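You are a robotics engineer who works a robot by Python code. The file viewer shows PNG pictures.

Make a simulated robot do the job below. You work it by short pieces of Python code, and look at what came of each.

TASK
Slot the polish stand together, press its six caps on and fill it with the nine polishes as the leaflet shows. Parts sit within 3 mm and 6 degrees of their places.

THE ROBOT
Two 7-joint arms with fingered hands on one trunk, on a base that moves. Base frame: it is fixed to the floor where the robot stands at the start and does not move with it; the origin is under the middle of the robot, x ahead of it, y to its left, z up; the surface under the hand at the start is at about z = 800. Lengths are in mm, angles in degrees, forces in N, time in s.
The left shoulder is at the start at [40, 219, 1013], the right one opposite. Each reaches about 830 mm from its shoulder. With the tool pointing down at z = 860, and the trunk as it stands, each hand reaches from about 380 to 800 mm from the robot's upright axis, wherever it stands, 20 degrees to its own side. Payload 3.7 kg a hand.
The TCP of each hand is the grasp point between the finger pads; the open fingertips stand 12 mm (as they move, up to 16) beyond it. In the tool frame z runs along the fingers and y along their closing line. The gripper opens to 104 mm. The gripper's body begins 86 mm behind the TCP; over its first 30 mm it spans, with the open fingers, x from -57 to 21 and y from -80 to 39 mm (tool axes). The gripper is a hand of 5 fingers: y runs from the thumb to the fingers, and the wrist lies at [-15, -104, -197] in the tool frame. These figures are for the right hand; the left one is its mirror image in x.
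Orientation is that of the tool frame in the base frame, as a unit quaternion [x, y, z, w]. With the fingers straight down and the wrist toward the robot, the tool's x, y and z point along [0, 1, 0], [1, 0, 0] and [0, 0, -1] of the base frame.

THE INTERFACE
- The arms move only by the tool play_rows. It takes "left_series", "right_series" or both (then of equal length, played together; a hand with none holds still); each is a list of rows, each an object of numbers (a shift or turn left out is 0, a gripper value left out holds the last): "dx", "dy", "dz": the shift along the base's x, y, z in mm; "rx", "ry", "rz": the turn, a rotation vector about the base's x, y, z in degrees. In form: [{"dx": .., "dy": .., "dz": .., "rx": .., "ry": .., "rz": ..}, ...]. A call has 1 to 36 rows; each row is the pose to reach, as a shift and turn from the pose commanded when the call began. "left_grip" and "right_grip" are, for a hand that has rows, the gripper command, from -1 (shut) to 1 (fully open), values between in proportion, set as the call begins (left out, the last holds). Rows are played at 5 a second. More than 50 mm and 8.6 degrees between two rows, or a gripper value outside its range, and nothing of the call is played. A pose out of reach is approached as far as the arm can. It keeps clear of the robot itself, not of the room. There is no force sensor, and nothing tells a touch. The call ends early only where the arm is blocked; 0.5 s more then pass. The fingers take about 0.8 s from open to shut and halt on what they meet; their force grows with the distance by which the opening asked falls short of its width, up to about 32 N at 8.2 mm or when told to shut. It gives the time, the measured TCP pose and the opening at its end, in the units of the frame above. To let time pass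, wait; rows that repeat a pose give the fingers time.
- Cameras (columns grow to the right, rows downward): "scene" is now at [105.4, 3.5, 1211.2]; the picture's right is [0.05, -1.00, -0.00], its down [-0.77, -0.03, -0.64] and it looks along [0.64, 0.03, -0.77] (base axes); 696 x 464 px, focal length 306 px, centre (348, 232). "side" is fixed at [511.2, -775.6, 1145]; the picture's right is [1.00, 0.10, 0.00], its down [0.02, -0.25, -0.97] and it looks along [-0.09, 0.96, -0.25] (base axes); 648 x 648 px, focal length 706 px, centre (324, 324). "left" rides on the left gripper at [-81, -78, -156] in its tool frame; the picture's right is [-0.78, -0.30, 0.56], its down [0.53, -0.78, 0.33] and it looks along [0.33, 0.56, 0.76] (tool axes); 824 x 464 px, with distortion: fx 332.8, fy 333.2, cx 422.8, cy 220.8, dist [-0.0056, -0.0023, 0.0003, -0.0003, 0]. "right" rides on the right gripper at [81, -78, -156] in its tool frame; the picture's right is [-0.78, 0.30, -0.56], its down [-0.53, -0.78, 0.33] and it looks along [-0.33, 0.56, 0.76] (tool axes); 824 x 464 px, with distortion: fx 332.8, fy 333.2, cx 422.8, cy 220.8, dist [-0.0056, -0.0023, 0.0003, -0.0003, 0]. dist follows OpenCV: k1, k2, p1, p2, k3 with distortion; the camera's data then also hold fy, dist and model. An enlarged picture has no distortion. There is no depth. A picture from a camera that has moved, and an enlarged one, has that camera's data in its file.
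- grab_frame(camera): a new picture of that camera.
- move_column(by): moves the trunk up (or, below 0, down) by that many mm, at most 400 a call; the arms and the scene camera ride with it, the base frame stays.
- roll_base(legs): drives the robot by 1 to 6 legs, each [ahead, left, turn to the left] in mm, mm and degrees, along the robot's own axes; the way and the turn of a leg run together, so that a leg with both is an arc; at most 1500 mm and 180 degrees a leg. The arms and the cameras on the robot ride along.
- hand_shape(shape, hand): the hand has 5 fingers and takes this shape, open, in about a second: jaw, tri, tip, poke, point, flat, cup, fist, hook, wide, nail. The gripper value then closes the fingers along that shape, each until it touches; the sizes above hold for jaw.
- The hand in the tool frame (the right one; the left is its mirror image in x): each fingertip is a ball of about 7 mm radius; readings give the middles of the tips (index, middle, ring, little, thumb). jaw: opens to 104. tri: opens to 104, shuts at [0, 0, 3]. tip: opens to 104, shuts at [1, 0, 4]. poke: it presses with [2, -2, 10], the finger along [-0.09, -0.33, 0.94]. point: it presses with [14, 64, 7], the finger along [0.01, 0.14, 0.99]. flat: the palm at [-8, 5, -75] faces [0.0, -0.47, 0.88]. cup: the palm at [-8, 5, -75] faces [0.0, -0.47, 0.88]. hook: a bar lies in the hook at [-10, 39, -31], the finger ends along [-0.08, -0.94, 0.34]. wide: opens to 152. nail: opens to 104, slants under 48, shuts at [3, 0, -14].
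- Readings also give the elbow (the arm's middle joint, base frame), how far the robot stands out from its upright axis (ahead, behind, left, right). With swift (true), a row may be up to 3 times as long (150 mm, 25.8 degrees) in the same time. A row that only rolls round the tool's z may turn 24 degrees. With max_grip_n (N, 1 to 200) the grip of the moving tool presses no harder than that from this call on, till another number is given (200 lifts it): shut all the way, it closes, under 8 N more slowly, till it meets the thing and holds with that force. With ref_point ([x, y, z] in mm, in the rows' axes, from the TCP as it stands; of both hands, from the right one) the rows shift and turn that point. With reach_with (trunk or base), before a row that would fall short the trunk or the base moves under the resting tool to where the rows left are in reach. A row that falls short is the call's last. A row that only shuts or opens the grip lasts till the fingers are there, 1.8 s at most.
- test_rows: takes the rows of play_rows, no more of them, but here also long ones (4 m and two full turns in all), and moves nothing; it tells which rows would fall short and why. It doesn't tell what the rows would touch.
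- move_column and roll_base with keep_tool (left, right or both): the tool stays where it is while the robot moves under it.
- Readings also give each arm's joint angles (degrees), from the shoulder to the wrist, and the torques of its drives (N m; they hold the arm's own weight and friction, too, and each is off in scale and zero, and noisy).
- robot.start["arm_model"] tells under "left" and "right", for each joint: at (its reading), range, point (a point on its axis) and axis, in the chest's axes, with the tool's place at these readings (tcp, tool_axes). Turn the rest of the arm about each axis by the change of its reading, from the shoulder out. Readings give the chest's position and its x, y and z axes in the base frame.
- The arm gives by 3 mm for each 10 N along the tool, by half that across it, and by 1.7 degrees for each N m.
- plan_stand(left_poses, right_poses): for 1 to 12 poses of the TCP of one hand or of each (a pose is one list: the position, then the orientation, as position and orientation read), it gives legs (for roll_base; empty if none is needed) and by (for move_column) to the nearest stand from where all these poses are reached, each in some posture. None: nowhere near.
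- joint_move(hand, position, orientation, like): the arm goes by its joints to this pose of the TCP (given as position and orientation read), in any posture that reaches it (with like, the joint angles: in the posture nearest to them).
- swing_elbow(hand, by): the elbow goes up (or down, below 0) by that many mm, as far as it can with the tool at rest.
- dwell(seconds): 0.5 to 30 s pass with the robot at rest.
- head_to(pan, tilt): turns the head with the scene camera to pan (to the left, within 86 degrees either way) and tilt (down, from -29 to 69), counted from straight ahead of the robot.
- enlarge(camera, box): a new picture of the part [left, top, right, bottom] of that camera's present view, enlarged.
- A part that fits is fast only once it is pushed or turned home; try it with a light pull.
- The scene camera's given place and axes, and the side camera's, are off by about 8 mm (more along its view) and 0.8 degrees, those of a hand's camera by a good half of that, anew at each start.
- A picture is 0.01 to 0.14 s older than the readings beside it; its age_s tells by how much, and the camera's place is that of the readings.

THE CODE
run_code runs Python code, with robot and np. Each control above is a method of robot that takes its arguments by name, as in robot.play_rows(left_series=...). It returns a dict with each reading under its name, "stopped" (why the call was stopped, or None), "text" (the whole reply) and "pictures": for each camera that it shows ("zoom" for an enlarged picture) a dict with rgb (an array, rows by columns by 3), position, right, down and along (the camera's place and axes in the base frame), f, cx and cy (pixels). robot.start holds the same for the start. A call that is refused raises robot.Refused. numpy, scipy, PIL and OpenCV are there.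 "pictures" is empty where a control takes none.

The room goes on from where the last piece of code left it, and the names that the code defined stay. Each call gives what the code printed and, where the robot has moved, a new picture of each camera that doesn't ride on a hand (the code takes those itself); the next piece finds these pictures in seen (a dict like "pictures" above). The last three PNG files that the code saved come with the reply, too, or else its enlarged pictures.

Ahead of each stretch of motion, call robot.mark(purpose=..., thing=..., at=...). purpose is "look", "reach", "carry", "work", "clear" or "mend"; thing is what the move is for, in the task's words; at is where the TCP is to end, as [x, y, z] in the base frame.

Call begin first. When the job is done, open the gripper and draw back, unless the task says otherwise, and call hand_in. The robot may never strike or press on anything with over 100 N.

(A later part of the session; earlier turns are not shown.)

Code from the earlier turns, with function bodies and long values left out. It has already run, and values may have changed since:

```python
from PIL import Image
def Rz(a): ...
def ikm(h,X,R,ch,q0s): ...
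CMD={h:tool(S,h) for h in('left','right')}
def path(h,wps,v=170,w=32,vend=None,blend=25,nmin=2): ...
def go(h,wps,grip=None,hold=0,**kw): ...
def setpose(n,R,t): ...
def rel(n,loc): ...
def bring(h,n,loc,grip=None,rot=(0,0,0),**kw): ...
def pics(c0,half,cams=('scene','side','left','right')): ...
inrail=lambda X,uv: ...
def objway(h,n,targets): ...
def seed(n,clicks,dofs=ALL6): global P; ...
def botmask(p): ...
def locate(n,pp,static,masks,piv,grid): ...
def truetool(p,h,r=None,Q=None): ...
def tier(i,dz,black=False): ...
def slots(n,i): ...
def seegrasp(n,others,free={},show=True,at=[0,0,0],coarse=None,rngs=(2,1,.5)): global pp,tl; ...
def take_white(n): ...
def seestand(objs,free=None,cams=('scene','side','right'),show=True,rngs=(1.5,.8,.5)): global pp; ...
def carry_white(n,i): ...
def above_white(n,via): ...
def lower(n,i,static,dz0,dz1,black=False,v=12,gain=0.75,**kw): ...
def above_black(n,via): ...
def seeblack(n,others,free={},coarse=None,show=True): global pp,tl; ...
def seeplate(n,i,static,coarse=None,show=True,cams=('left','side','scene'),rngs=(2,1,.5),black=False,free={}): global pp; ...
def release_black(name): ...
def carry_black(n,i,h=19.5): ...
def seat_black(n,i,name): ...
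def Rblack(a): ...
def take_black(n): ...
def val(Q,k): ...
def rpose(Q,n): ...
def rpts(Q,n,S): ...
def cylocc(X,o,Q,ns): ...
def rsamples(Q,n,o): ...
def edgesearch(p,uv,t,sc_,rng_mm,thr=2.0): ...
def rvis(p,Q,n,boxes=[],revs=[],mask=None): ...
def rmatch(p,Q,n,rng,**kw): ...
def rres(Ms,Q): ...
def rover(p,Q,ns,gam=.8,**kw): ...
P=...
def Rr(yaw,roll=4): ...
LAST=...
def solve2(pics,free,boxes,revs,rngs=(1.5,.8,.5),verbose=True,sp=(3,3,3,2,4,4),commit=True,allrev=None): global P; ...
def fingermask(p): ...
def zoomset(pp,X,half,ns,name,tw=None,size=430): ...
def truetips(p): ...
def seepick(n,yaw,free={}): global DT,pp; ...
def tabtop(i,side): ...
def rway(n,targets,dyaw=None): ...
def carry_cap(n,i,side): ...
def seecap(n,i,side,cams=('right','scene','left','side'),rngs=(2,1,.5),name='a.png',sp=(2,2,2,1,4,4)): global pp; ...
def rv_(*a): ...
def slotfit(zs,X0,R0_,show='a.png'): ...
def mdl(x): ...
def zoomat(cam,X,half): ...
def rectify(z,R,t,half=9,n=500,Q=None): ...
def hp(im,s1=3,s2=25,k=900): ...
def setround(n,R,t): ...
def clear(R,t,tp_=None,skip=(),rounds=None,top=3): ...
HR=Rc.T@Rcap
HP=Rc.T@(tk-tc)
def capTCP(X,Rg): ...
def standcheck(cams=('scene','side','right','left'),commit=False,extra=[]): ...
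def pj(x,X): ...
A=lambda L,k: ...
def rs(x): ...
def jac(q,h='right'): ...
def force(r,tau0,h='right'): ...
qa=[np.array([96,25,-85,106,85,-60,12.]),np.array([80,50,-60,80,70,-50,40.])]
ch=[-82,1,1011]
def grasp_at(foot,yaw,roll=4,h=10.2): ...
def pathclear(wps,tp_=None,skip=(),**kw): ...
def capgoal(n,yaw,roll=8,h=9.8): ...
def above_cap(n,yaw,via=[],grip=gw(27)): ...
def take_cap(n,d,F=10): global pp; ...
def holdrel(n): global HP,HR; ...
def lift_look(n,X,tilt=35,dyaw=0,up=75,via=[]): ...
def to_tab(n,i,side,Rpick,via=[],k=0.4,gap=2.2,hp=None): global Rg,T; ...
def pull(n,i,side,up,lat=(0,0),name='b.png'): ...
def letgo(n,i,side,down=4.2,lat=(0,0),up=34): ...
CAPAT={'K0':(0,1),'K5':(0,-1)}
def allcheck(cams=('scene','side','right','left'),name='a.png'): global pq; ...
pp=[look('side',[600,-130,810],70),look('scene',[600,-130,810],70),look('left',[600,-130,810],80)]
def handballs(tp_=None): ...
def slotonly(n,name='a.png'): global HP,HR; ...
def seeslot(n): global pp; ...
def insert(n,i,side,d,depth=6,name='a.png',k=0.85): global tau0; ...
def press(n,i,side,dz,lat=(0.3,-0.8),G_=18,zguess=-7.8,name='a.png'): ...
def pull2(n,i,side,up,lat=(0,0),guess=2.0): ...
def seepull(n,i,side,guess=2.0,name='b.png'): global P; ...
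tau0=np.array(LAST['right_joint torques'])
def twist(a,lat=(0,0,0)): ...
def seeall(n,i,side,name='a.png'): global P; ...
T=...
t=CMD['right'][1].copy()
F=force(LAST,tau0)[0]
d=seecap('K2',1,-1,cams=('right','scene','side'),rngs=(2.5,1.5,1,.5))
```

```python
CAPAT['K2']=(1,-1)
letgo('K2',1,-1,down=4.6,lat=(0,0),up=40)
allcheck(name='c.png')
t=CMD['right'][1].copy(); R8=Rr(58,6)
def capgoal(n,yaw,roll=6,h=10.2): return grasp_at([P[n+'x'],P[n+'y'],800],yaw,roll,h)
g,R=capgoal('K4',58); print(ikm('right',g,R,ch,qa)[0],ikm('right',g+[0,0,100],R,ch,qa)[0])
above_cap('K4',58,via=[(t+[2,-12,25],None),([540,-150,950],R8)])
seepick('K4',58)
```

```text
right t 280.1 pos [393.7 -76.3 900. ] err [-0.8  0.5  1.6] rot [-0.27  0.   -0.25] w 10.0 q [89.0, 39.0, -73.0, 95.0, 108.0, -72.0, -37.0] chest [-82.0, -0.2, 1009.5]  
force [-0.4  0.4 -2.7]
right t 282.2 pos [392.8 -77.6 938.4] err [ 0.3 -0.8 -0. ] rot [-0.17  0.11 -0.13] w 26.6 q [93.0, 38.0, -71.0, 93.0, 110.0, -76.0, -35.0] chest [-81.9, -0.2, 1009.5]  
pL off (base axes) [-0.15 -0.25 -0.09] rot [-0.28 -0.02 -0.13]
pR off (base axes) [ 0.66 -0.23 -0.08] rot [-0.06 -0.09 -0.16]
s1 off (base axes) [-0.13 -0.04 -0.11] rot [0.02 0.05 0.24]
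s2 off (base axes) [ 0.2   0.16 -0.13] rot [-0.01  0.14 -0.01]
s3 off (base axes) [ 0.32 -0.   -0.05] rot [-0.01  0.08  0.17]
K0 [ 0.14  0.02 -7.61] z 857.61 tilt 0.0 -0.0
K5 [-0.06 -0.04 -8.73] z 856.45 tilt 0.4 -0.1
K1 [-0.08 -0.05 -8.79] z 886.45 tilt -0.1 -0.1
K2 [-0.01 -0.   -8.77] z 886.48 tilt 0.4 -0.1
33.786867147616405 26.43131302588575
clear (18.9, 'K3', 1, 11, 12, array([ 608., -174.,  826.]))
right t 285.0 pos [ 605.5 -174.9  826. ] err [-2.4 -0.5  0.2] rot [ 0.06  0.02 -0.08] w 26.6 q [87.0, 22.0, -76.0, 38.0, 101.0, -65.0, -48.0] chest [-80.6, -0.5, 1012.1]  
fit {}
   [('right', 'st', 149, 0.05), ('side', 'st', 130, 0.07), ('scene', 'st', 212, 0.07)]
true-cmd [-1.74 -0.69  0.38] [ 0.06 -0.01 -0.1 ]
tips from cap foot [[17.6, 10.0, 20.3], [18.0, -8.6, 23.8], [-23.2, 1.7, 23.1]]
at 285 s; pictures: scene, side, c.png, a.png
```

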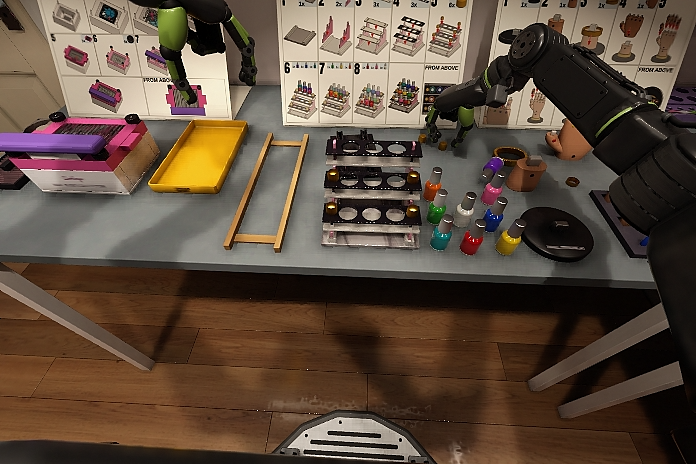

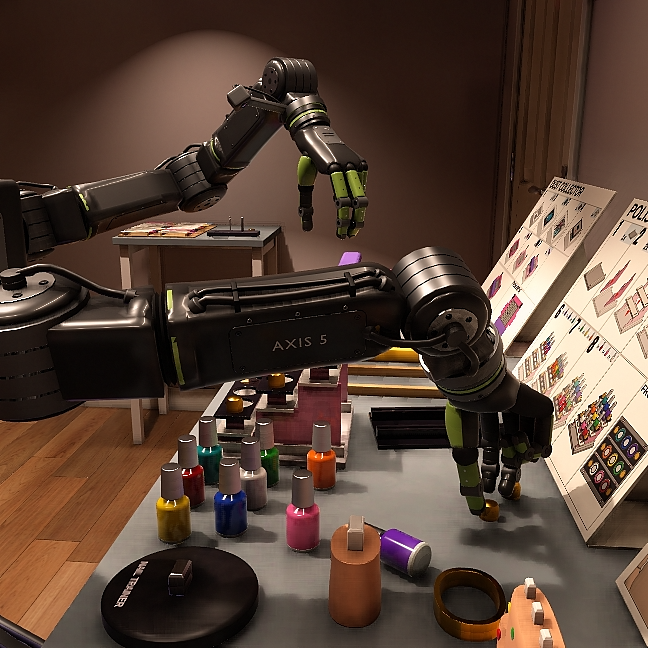

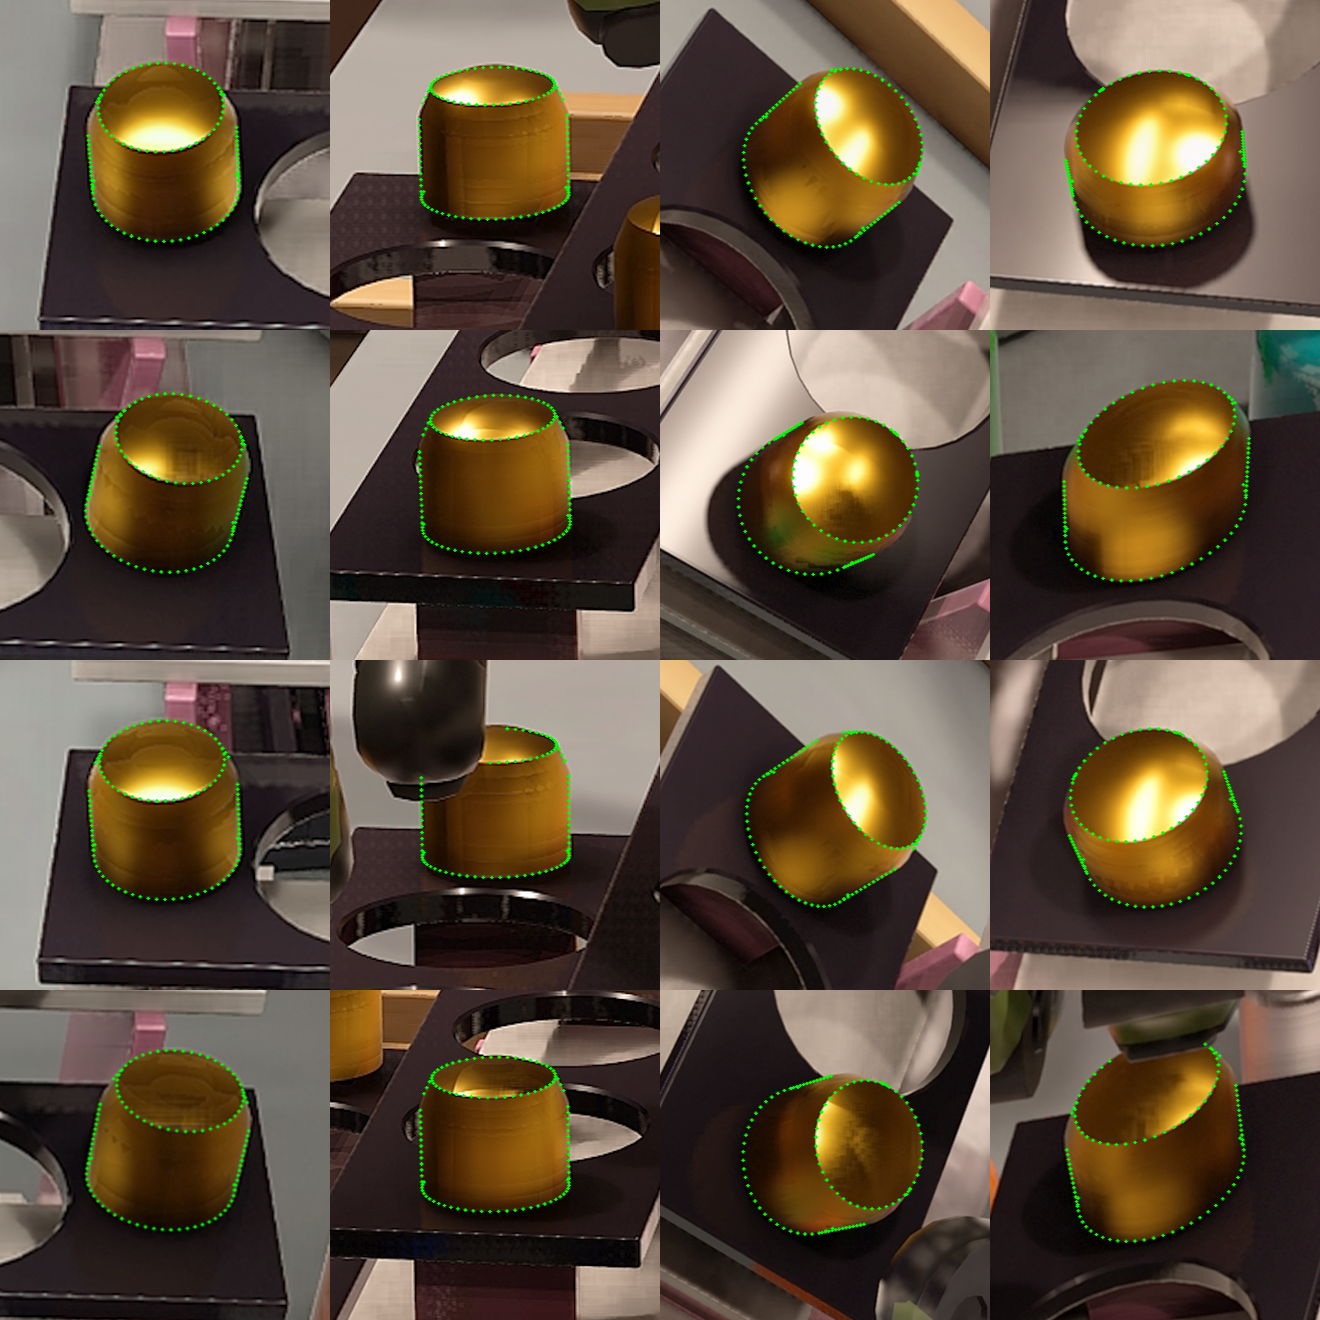

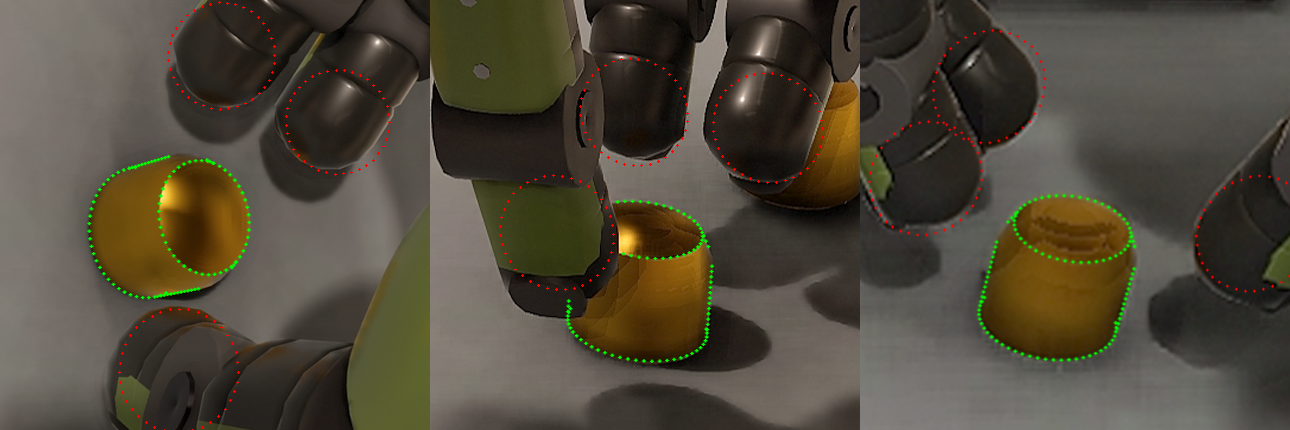

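```python
take_cap('K4',np.array([0.9,1.3,-11.6]))
Image.open('b.png').save('c.png')
lift_look('K4',np.array([480,-70,990.]),tilt=33,up=115)
yaw=seeslot('K4')
```

```text
right t 286.0 pos [ 609.1 -174.6  815.1] err [ 0.4 -1.5  0.9] rot [ 0.06  0.02 -0.08] w 26.6 q [86.0, 21.0, -76.0, 36.0, 101.0, -64.0, -50.0] chest [-80.5, -0.4, 1012.1]  
right t 287.5 pos [ 609.  -174.3  815.4] err [ 0.2 -1.2  1.2] rot [0.09 0.13 0.03] w 12.4 q [86.0, 21.0, -76.0, 36.0, 101.0, -64.0, -50.0] chest [-80.6, -0.4, 1012.1]  
[[9.1, 11.4, 3.4], [-9.3, 11.4, 3.2], [-25.6, -7.0, -59.8], [-35.3, -8.1, -65.6], [-0.2, -13.6, 1.9]]
fit {'K4x': (609.33, 0.2), 'K4y': (-173.11, 0.17), 'K4z': (800.19, 0.13), 'K4rx': (0.56, 0.85), 'K4ry': (0.74, 0.78)}
   [('right', 'K4', 62, 0.05), ('right', 'st', 37, 0.06), ('side', 'K4', 50, 0.14), ('side', 'st', 34, 0.08), ('scene', 'K4', 62, 0.08), ('scene', 'st', 270, 0.08)]
true-cmd [-0.12  0.25  1.31] [0.14 0.14 0.08]
tips from cap foot [[11.2, 9.4, 11.0], [11.2, -8.8, 13.1], [-13.8, 0.3, 13.4]]
ik 26.8 clear (21.0, 'K3', 3, 0, 11, array([ 609., -173.,  822.]))
right t 290.2 pos [480.6 -70.1 989.4] err [ 0.6 -0.1 -0.6] rot [-0.09 -0.2  -0.11] w 8.1 q [113.0, 12.0, -91.0, 66.0, 89.0, -91.0, -12.0] chest [-82.0, 0.1, 1011.3]  
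fit {'K4x': (479.04, 0.24), 'K4y': (-77.35, 0.27), 'K4z': (976.94, 0.2), 'K4rx': (-29.31, 0.95), 'K4ry': (-0.38, 0.95)}
   [('right', 'st', 105, 0.06), ('side', 'st', 211, 0.05), ('right', 'K4', 45, 0.07), ('side', 'K4', 53, 0.36), ('scene', 'K4', 56, 0.07)]
slot [ -0.16   0.42 -26.21  -0.42   0.22] res 0.095 hand yaw to place 84.2 tool z [ 0.13 -0.06 -0.99] HP [ 2.9  0.3 14.7]
at 290 s; pictures: scene, side, c.png, b.png, a.png
```

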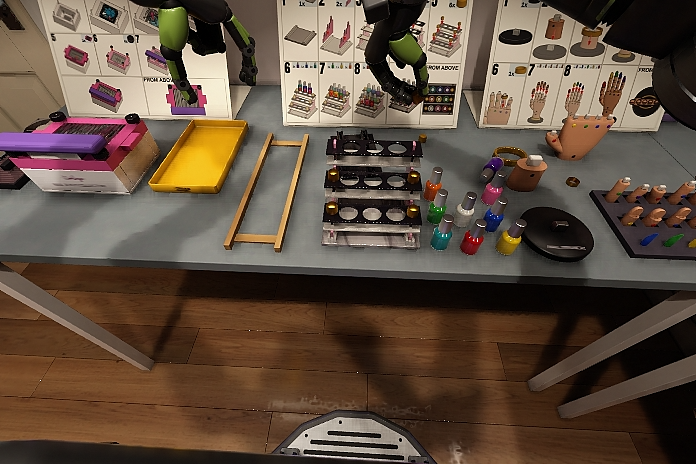

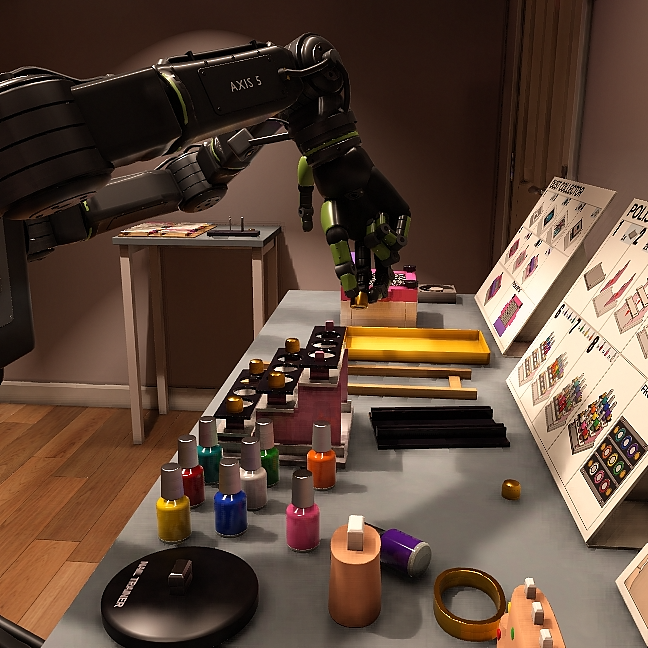

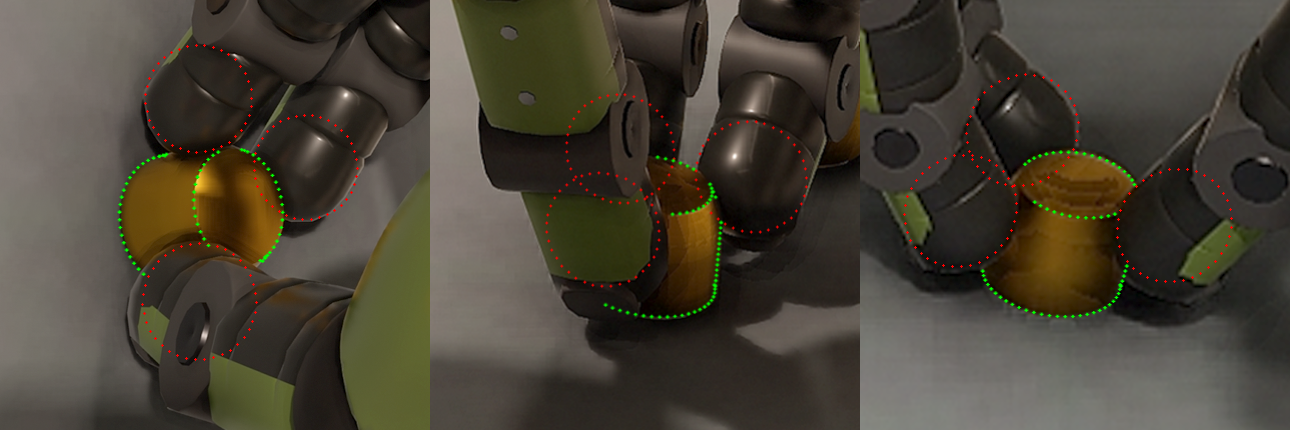

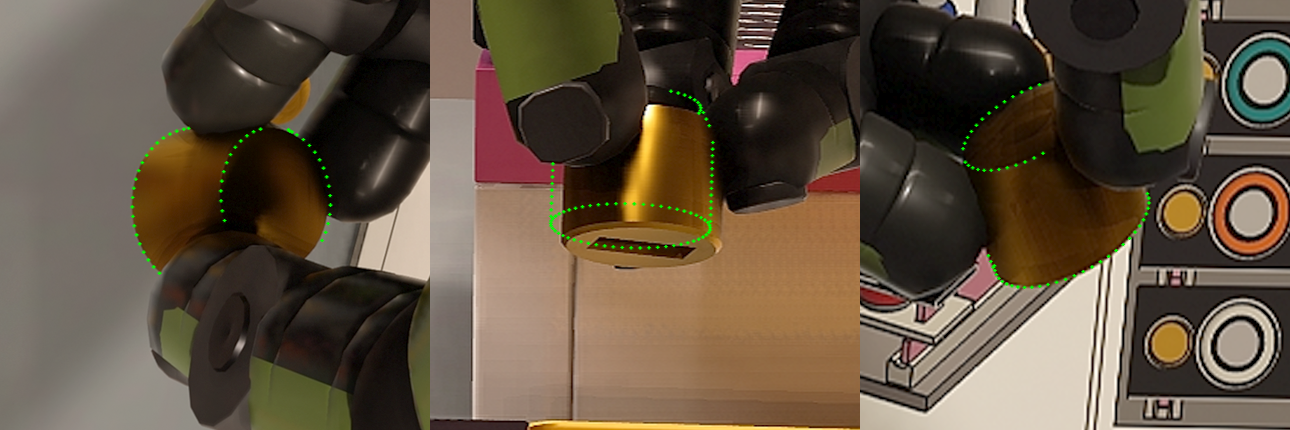

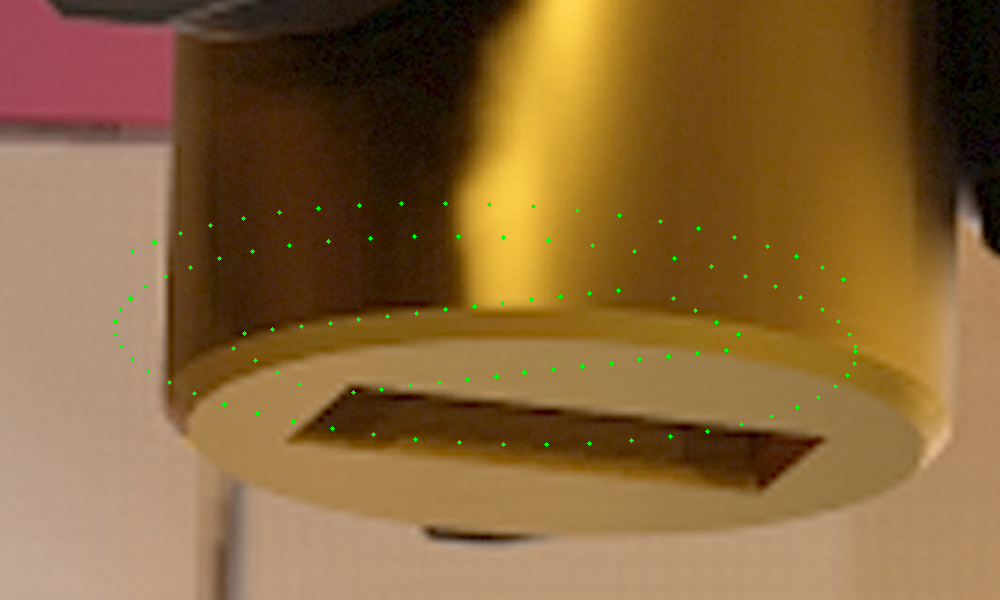

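```python
P['K4x']+=1.2; P['K4z']-=2.2; P['K4y']-=0.5
yaw=seeslot('K4'); print(LAST['right_fingertips'])
Rk,tk=rpose(P,'K4'); R_,t_,tw=truetips(pp[0]); print(((tw-tk)@Rk).round(1))
```

```text
fit {'K4x': (480.34, 0.14), 'K4y': (-78.12, 0.25), 'K4z': (974.7, 0.12), 'K4rx': (-27.9, 0.72), 'K4ry': (-0.54, 0.81)}
   [('right', 'st', 116, 0.09), ('side', 'st', 233, 0.04), ('right', 'K4', 46, 0.04), ('side', 'K4', 90, 0.12), ('scene', 'K4', 57, 0.08)]
slot [-0.81  0.1  19.34 -0.05  0.05] res 0.015 hand yaw to place 38.7 tool z [ 0.03 -0.15 -0.99] HP [ 2.3  1.5 17.1]
[[8.6, 10.3, 3.9], [-9.7, 11.2, 3.1], [-24.8, -5.1, -65.6], [-37.2, -5.5, -70.8], [0.0, -11.6, 3.1]]
true-cmd [ 0.2   0.4  -0.19] [-0.07 -0.21 -0.11]
[[-1.5 13.  11.4]
 [14.4  4.4 14.8]
 [-5.9 -9.8 15.2]]
at 290 s; pictures: b.png, a.png
```

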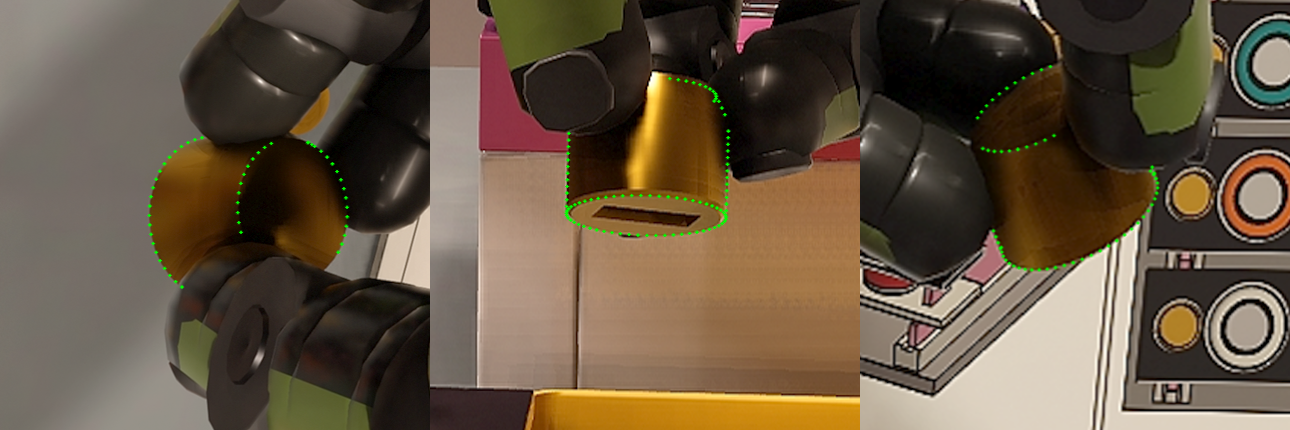

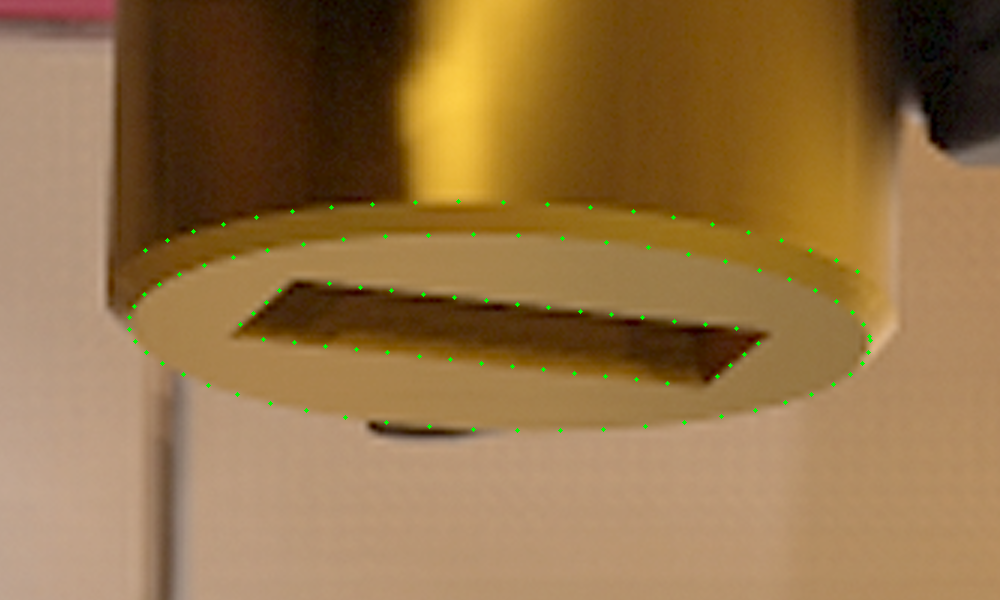

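```python
n='K4'; T=tabtop(2,-1); Rg=Rz(P['pRa'])@HR.T; h=HP+[0,0,0.5]
wp=[(T+[3,0,30]-Rg@h,Rg),(T+[0,0,14]-Rg@h,Rg),(T+[0,0,2.6]-Rg@h,Rg)]
print(pathclear(wp,skip=[n],v=110,w=38,blend=12),len(path('right',wp,v=110,w=38,blend=12)))
robot.mark(purpose='carry',thing='gold cap to its tab',at=wp[-1][0].tolist())
go('right',wp,v=110,w=38,blend=12,grip=-1,max_grip_n=6); setround(n,np.eye(3),T+[0,0,2.6]); print(LAST['right_fingertips'])
d=seecap(n,2,-1,cams=('right','scene','side'),rngs=(3,2,1,.5))
```

```text
(10.6, 'pR', 0, 7, 8, array([439., -76., 946.])) 8
right t 292.3 pos [439.  -77.1 946.8] err [-0.5 -1.4  1.1] rot [-0.25  0.2  -0.22] w 9.6 q [106.0, 33.0, -86.0, 96.0, 84.0, -75.0, 25.0] chest [-81.9, 0.7, 1009.3]  
[[9.7, 11.9, 3.9], [-8.8, 11.5, 4.6], [-25.0, -5.8, -63.8], [-36.9, -5.7, -68.2], [-0.2, -12.5, 2.9]]
fit {'K4x': (439.18, 0.16), 'K4y': (-76.44, 0.16), 'K4z': (929.6, 0.1), 'K4rx': (-0.41, 0.77), 'K4ry': (1.14, 0.81)}
   [('right', 'st', 195, 0.09), ('scene', 'st', 381, 0.11), ('side', 'st', 499, 0.08), ('right', 'K4', 54, 0.07), ('scene', 'K4', 57, 0.07), ('side', 'K4', 67, 0.13)]
cap foot from tab top [-0.58 -0.81  4.28] tilt -0.4 1.1
at 292 s; pictures: scene, side, a.png
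```

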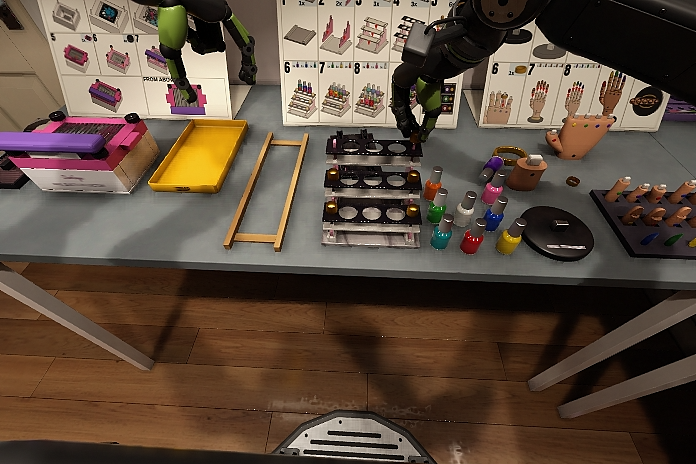

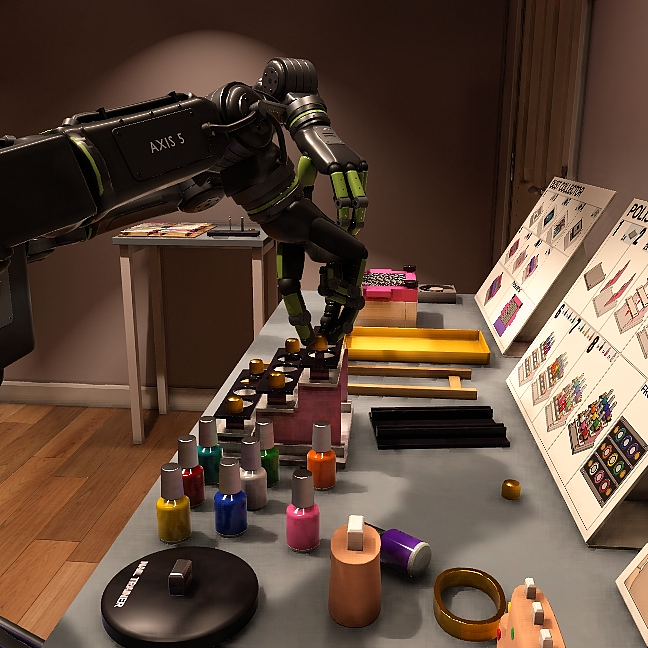

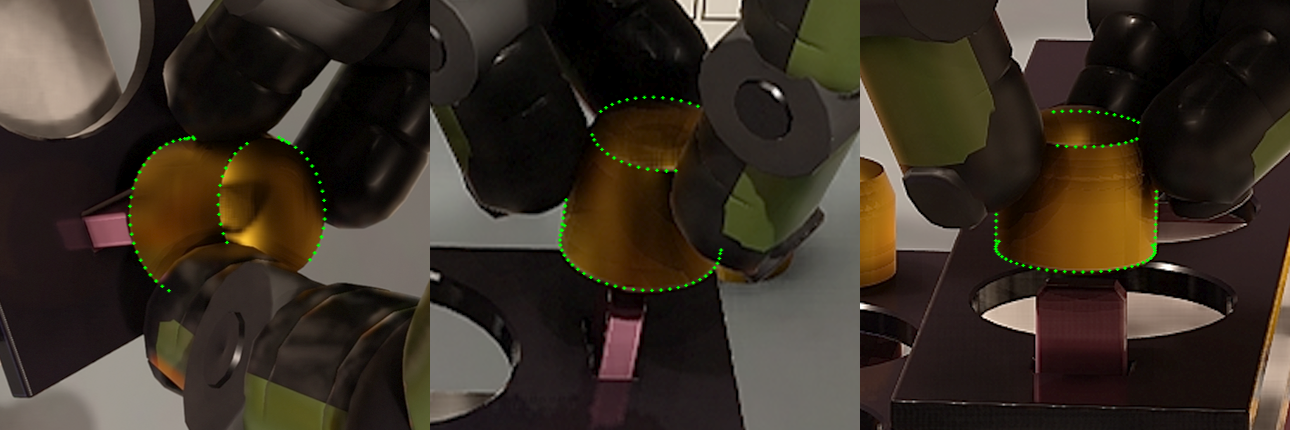

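```python
d=insert('K4',2,-1,d,depth=7,name='b.png',k=0.85)
if d[2]<-4.5:
    d=press('K4',2,-1,9.5+(7.6+d[2]),lat=(0.3,-0.6),G_=16,zguess=-8.3)
```

```text
correction [ 0.14 -0.03]
right t 294.1 pos [439.  -76.4 933.8] err [-0.4 -0.6 -0.7] rot [ 0.03  0.24 -0.15] w 9.6 q [105.0, 34.0, -86.0, 98.0, 82.0, -73.0, 26.0] chest [-81.8, 0.7, 1009.3]  
force [-0.8 -0.2  0.1]
fit {'K4x': (439.62, 0.14), 'K4y': (-75.84, 0.17), 'K4z': (917.71, 0.1), 'K4rx': (0.7, 0.76), 'K4ry': (0.38, 0.8)}
   [('right', 'st', 177, 0.1), ('scene', 'st', 358, 0.14), ('side', 'st', 435, 0.08), ('right', 'K4', 54, 0.06), ('scene', 'K4', 57, 0.04), ('side', 'K4', 60, 0.05)]
cap foot from tab top [-0.14 -0.21 -7.61] tilt 0.7 0.4
right t 295.4 pos [439.7 -76.9 932.7] err [ 0.  -0.5  7.7] rot [ 0.04 -0.27 -0.11] w 8.0 q [104.0, 34.0, -86.0, 98.0, 81.0, -73.0, 26.0] chest [-83.6, 0.0, 1009.4]  
force [  0.3   0.4 -11.6] [[9.0, 10.2, 4.1], [-8.7, 9.7, 3.5], [-25.5, -4.0, -64.9], [-37.1, -5.7, -70.6], [0.4, -12.1, 1.8]]
fit {'K4x': (439.91, 0.14), 'K4y': (-75.59, 0.19), 'K4z': (916.45, 0.11), 'K4rx': (2.24, 0.9), 'K4ry': (1.12, 0.98)}
   [('right', 'st', 173, 0.1), ('scene', 'st', 357, 0.13), ('side', 'st', 426, 0.09), ('right', 'K4', 36, 0.05), ('scene', 'K4', 40, 0.06), ('side', 'K4', 54, 0.03)]
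cap foot from tab top [ 0.15  0.04 -8.87] tilt 2.2 1.1
at 295 s; pictures: scene, side, b.png, a.png
```

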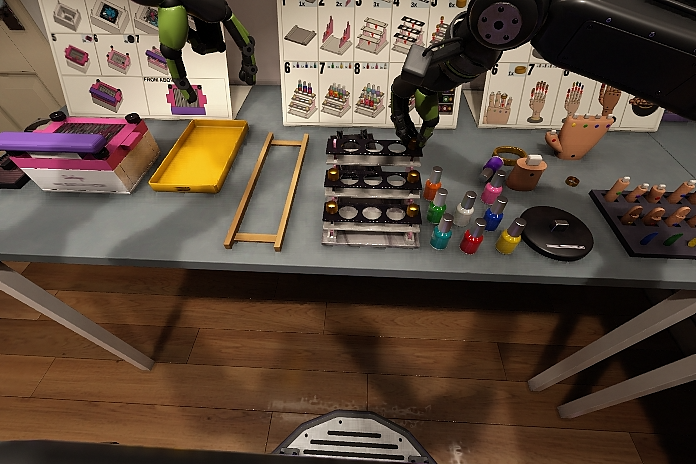

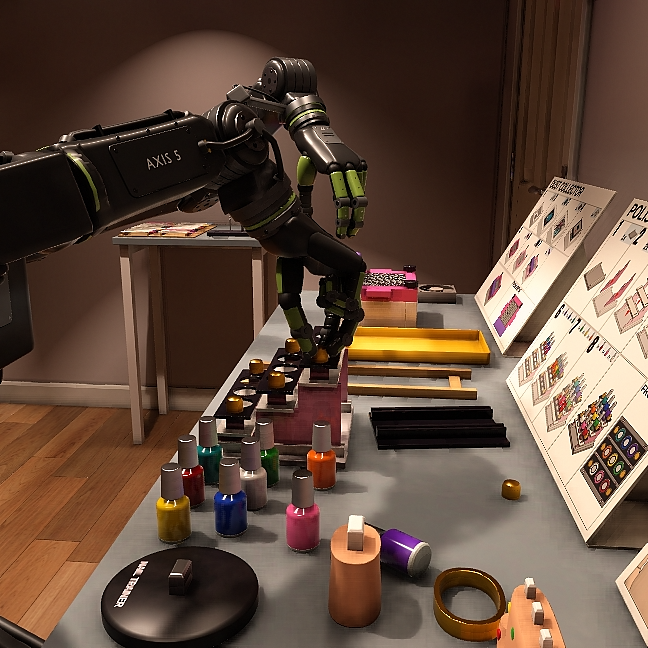

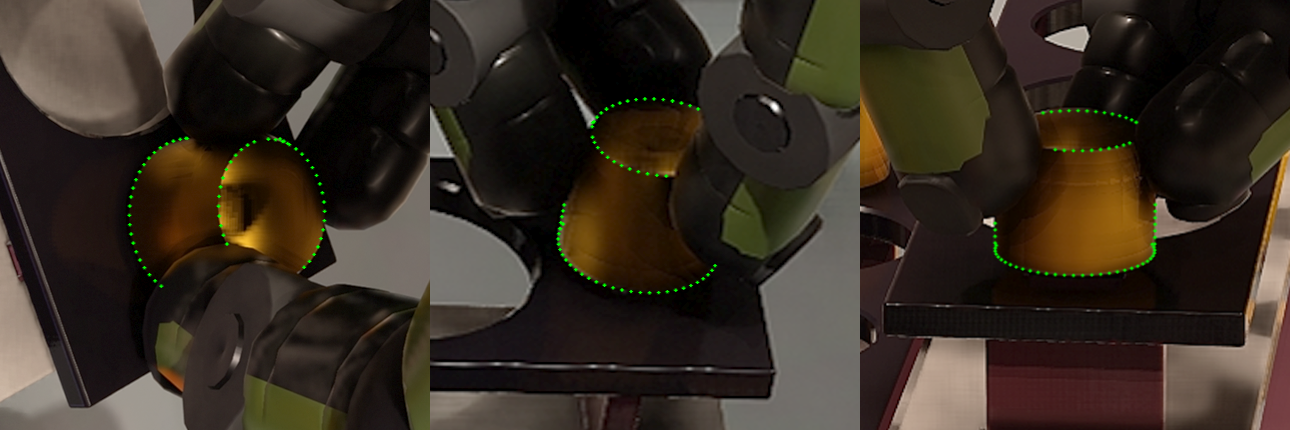

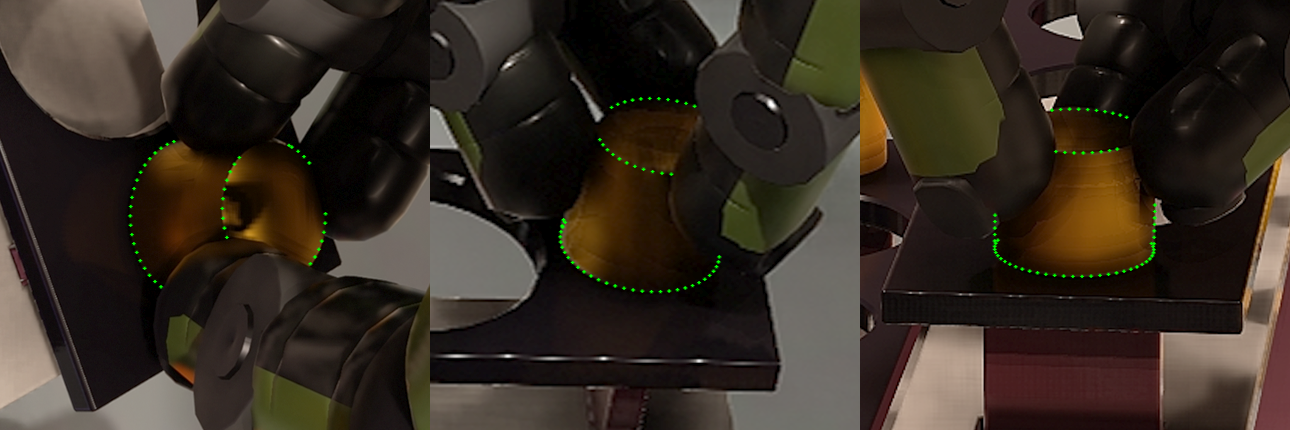

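```python
pull2('K4',2,-1,11.3,lat=(-0.3,0.6))
```

```text
right t 296.9 pos [438.3 -76.3 937.1] err [-1.1 -0.5  0.8] rot [-0.07  0.28 -0.26] w 5.7 q [105.0, 34.0, -86.0, 98.0, 82.0, -74.0, 26.0] chest [-83.2, 1.8, 1010.8]  
force [-0.9  0.1  2.1]
cap moved [-0.17 -0.62  2.14] tilt 1.5 -0.2 | tab [-0.14 -0.73  1.87] | plates [np.float64(2.14), np.float64(2.08), np.float64(2.23)]
at 297 s; pictures: scene, side, b.png
```

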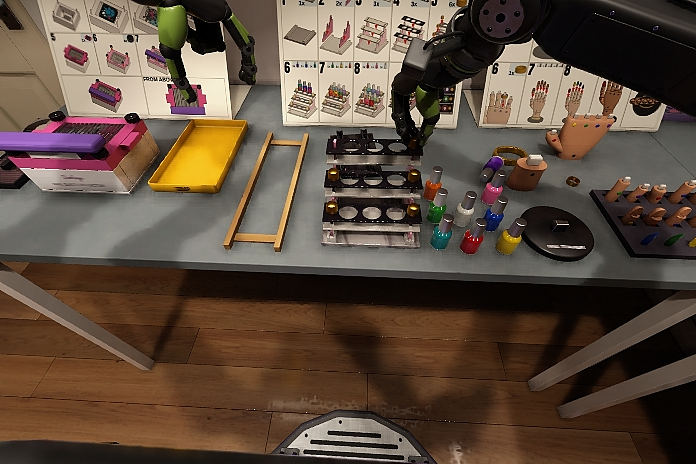

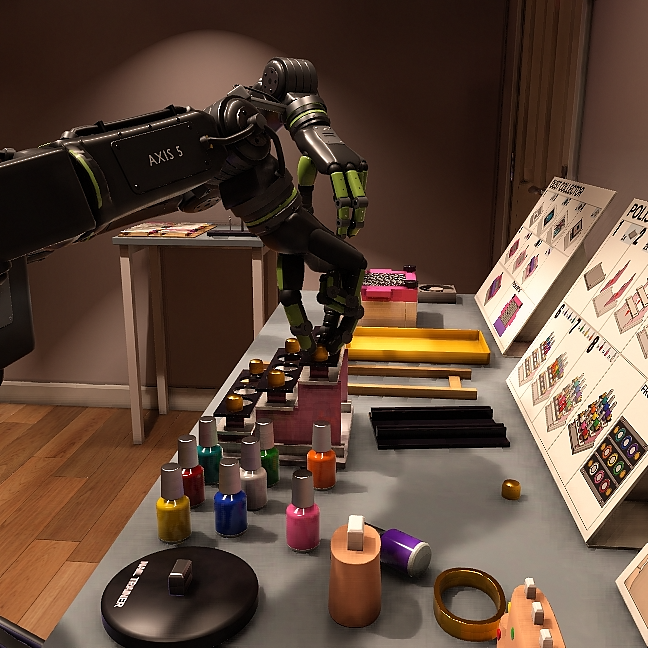

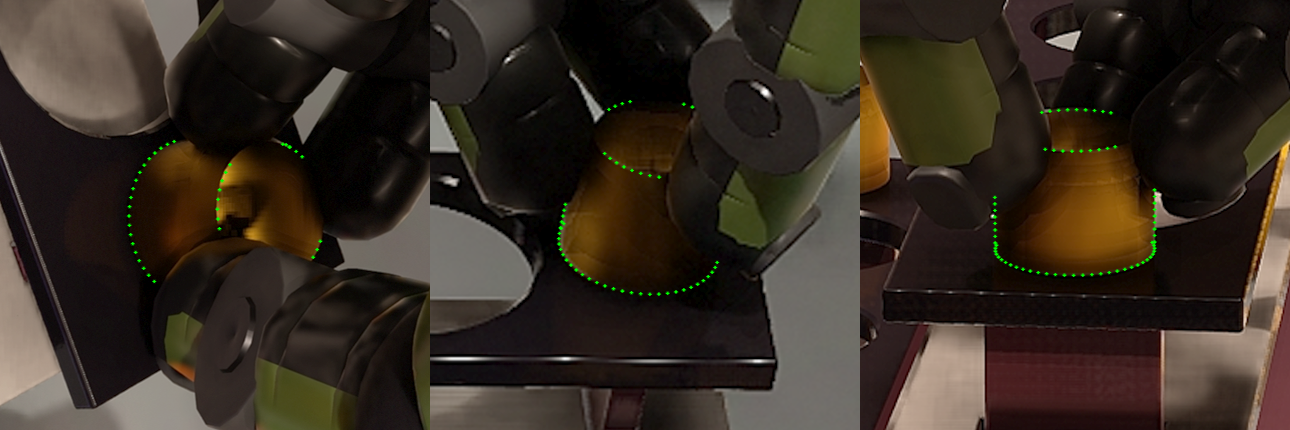

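```python
CAPAT['K4']=(2,-1)
letgo('K4',2,-1,down=4.0,lat=(0.3,0.4),up=30)
allcheck(name='c.png')
t=CMD['right'][1].copy()
def capgoal(n,yaw,roll=6,h=9.6): return grasp_at([P[n+'x'],P[n+'y'],800],yaw,roll,h)
g,R=capgoal('K3',36); print(ikm('right',g,R,ch,qa)[0],ikm('right',g+[0,0,100],R,ch,qa)[0])
above_cap('K3',36,via=[(t+[15,-5,12],None),([570,-115,950],R)])
seepick('K3',36)
```

```text
right t 298.0 pos [438.8 -76.4 933.9] err [-0.9 -1.   1.6] rot [-0.07  0.04 -0.14] w 6.3 q [104.0, 34.0, -86.0, 98.0, 82.0, -73.0, 26.0] chest [-83.4, 1.8, 1010.8]  
force [-1.9  0.1 -2.2]
right t 300.3 pos [438.4 -75.3 961.7] err [ 0.7  0.1 -0.6] rot [-0.23  0.24 -0.16] w 25.9 q [107.0, 33.0, -85.0, 96.0, 85.0, -76.0, 24.0] chest [-81.2, -0.1, 1011.9]  
pL off (base axes) [-0.03 -0.33 -0.17] rot [-0.46 -0.04 -0.15]
pR off (base axes) [ 0.21  0.1  -0.07] rot [ 0.04 -0.01 -0.16]
s1 off (base axes) [-0.29  0.17 -0.1 ] rot [ 0.01 -0.07  0.02]
s2 off (base axes) [ 0.05  0.28 -0.15] rot [-0.02  0.17 -0.23]
s3 off (base axes) [ 0.2   0.12 -0.1 ] rot [-0.03  0.24 -0.03]
K0 [ 0.18 -0.05 -7.57] z 857.56 tilt -0.2 -0.2
K5 [-0.04 -0.07 -8.81] z 856.44 tilt 0.4 -0.2
K1 [-0.04 -0.09 -8.75] z 886.41 tilt -0.3 -0.2
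K2 [-0.01 -0.1  -8.79] z 886.47 tilt 0.3 -0.3
K4 [-0.04 -0.13 -8.77] z 916.5 tilt 0.2 -0.2
35.03081148737353 28.14938422316405
clear (25.3, 'K4', 0, 0, 11, array([444., -77., 967.]))
right t 303.0 pos [ 635.4 -130.1  825.7] err [0.8 1.  0.5] rot [-0.09  0.13 -0.06] w 26.2 q [88.0, 15.0, -82.0, 37.0, 87.0, -56.0, -17.0] chest [-81.9, 2.2, 1014.0]  
fit {}
   [('right', 'st', 108, 0.05), ('side', 'st', 108, 0.08), ('scene', 'st', 95, 0.09)]
true-cmd [1.29 0.54 0.75] [-0.11  0.1  -0.07]
tips from cap foot [[19.7, 7.8, 21.1], [21.6, -8.1, 22.3], [-21.8, -0.0, 24.1]]
at 303 s; pictures: scene, side, c.png, a.png
```

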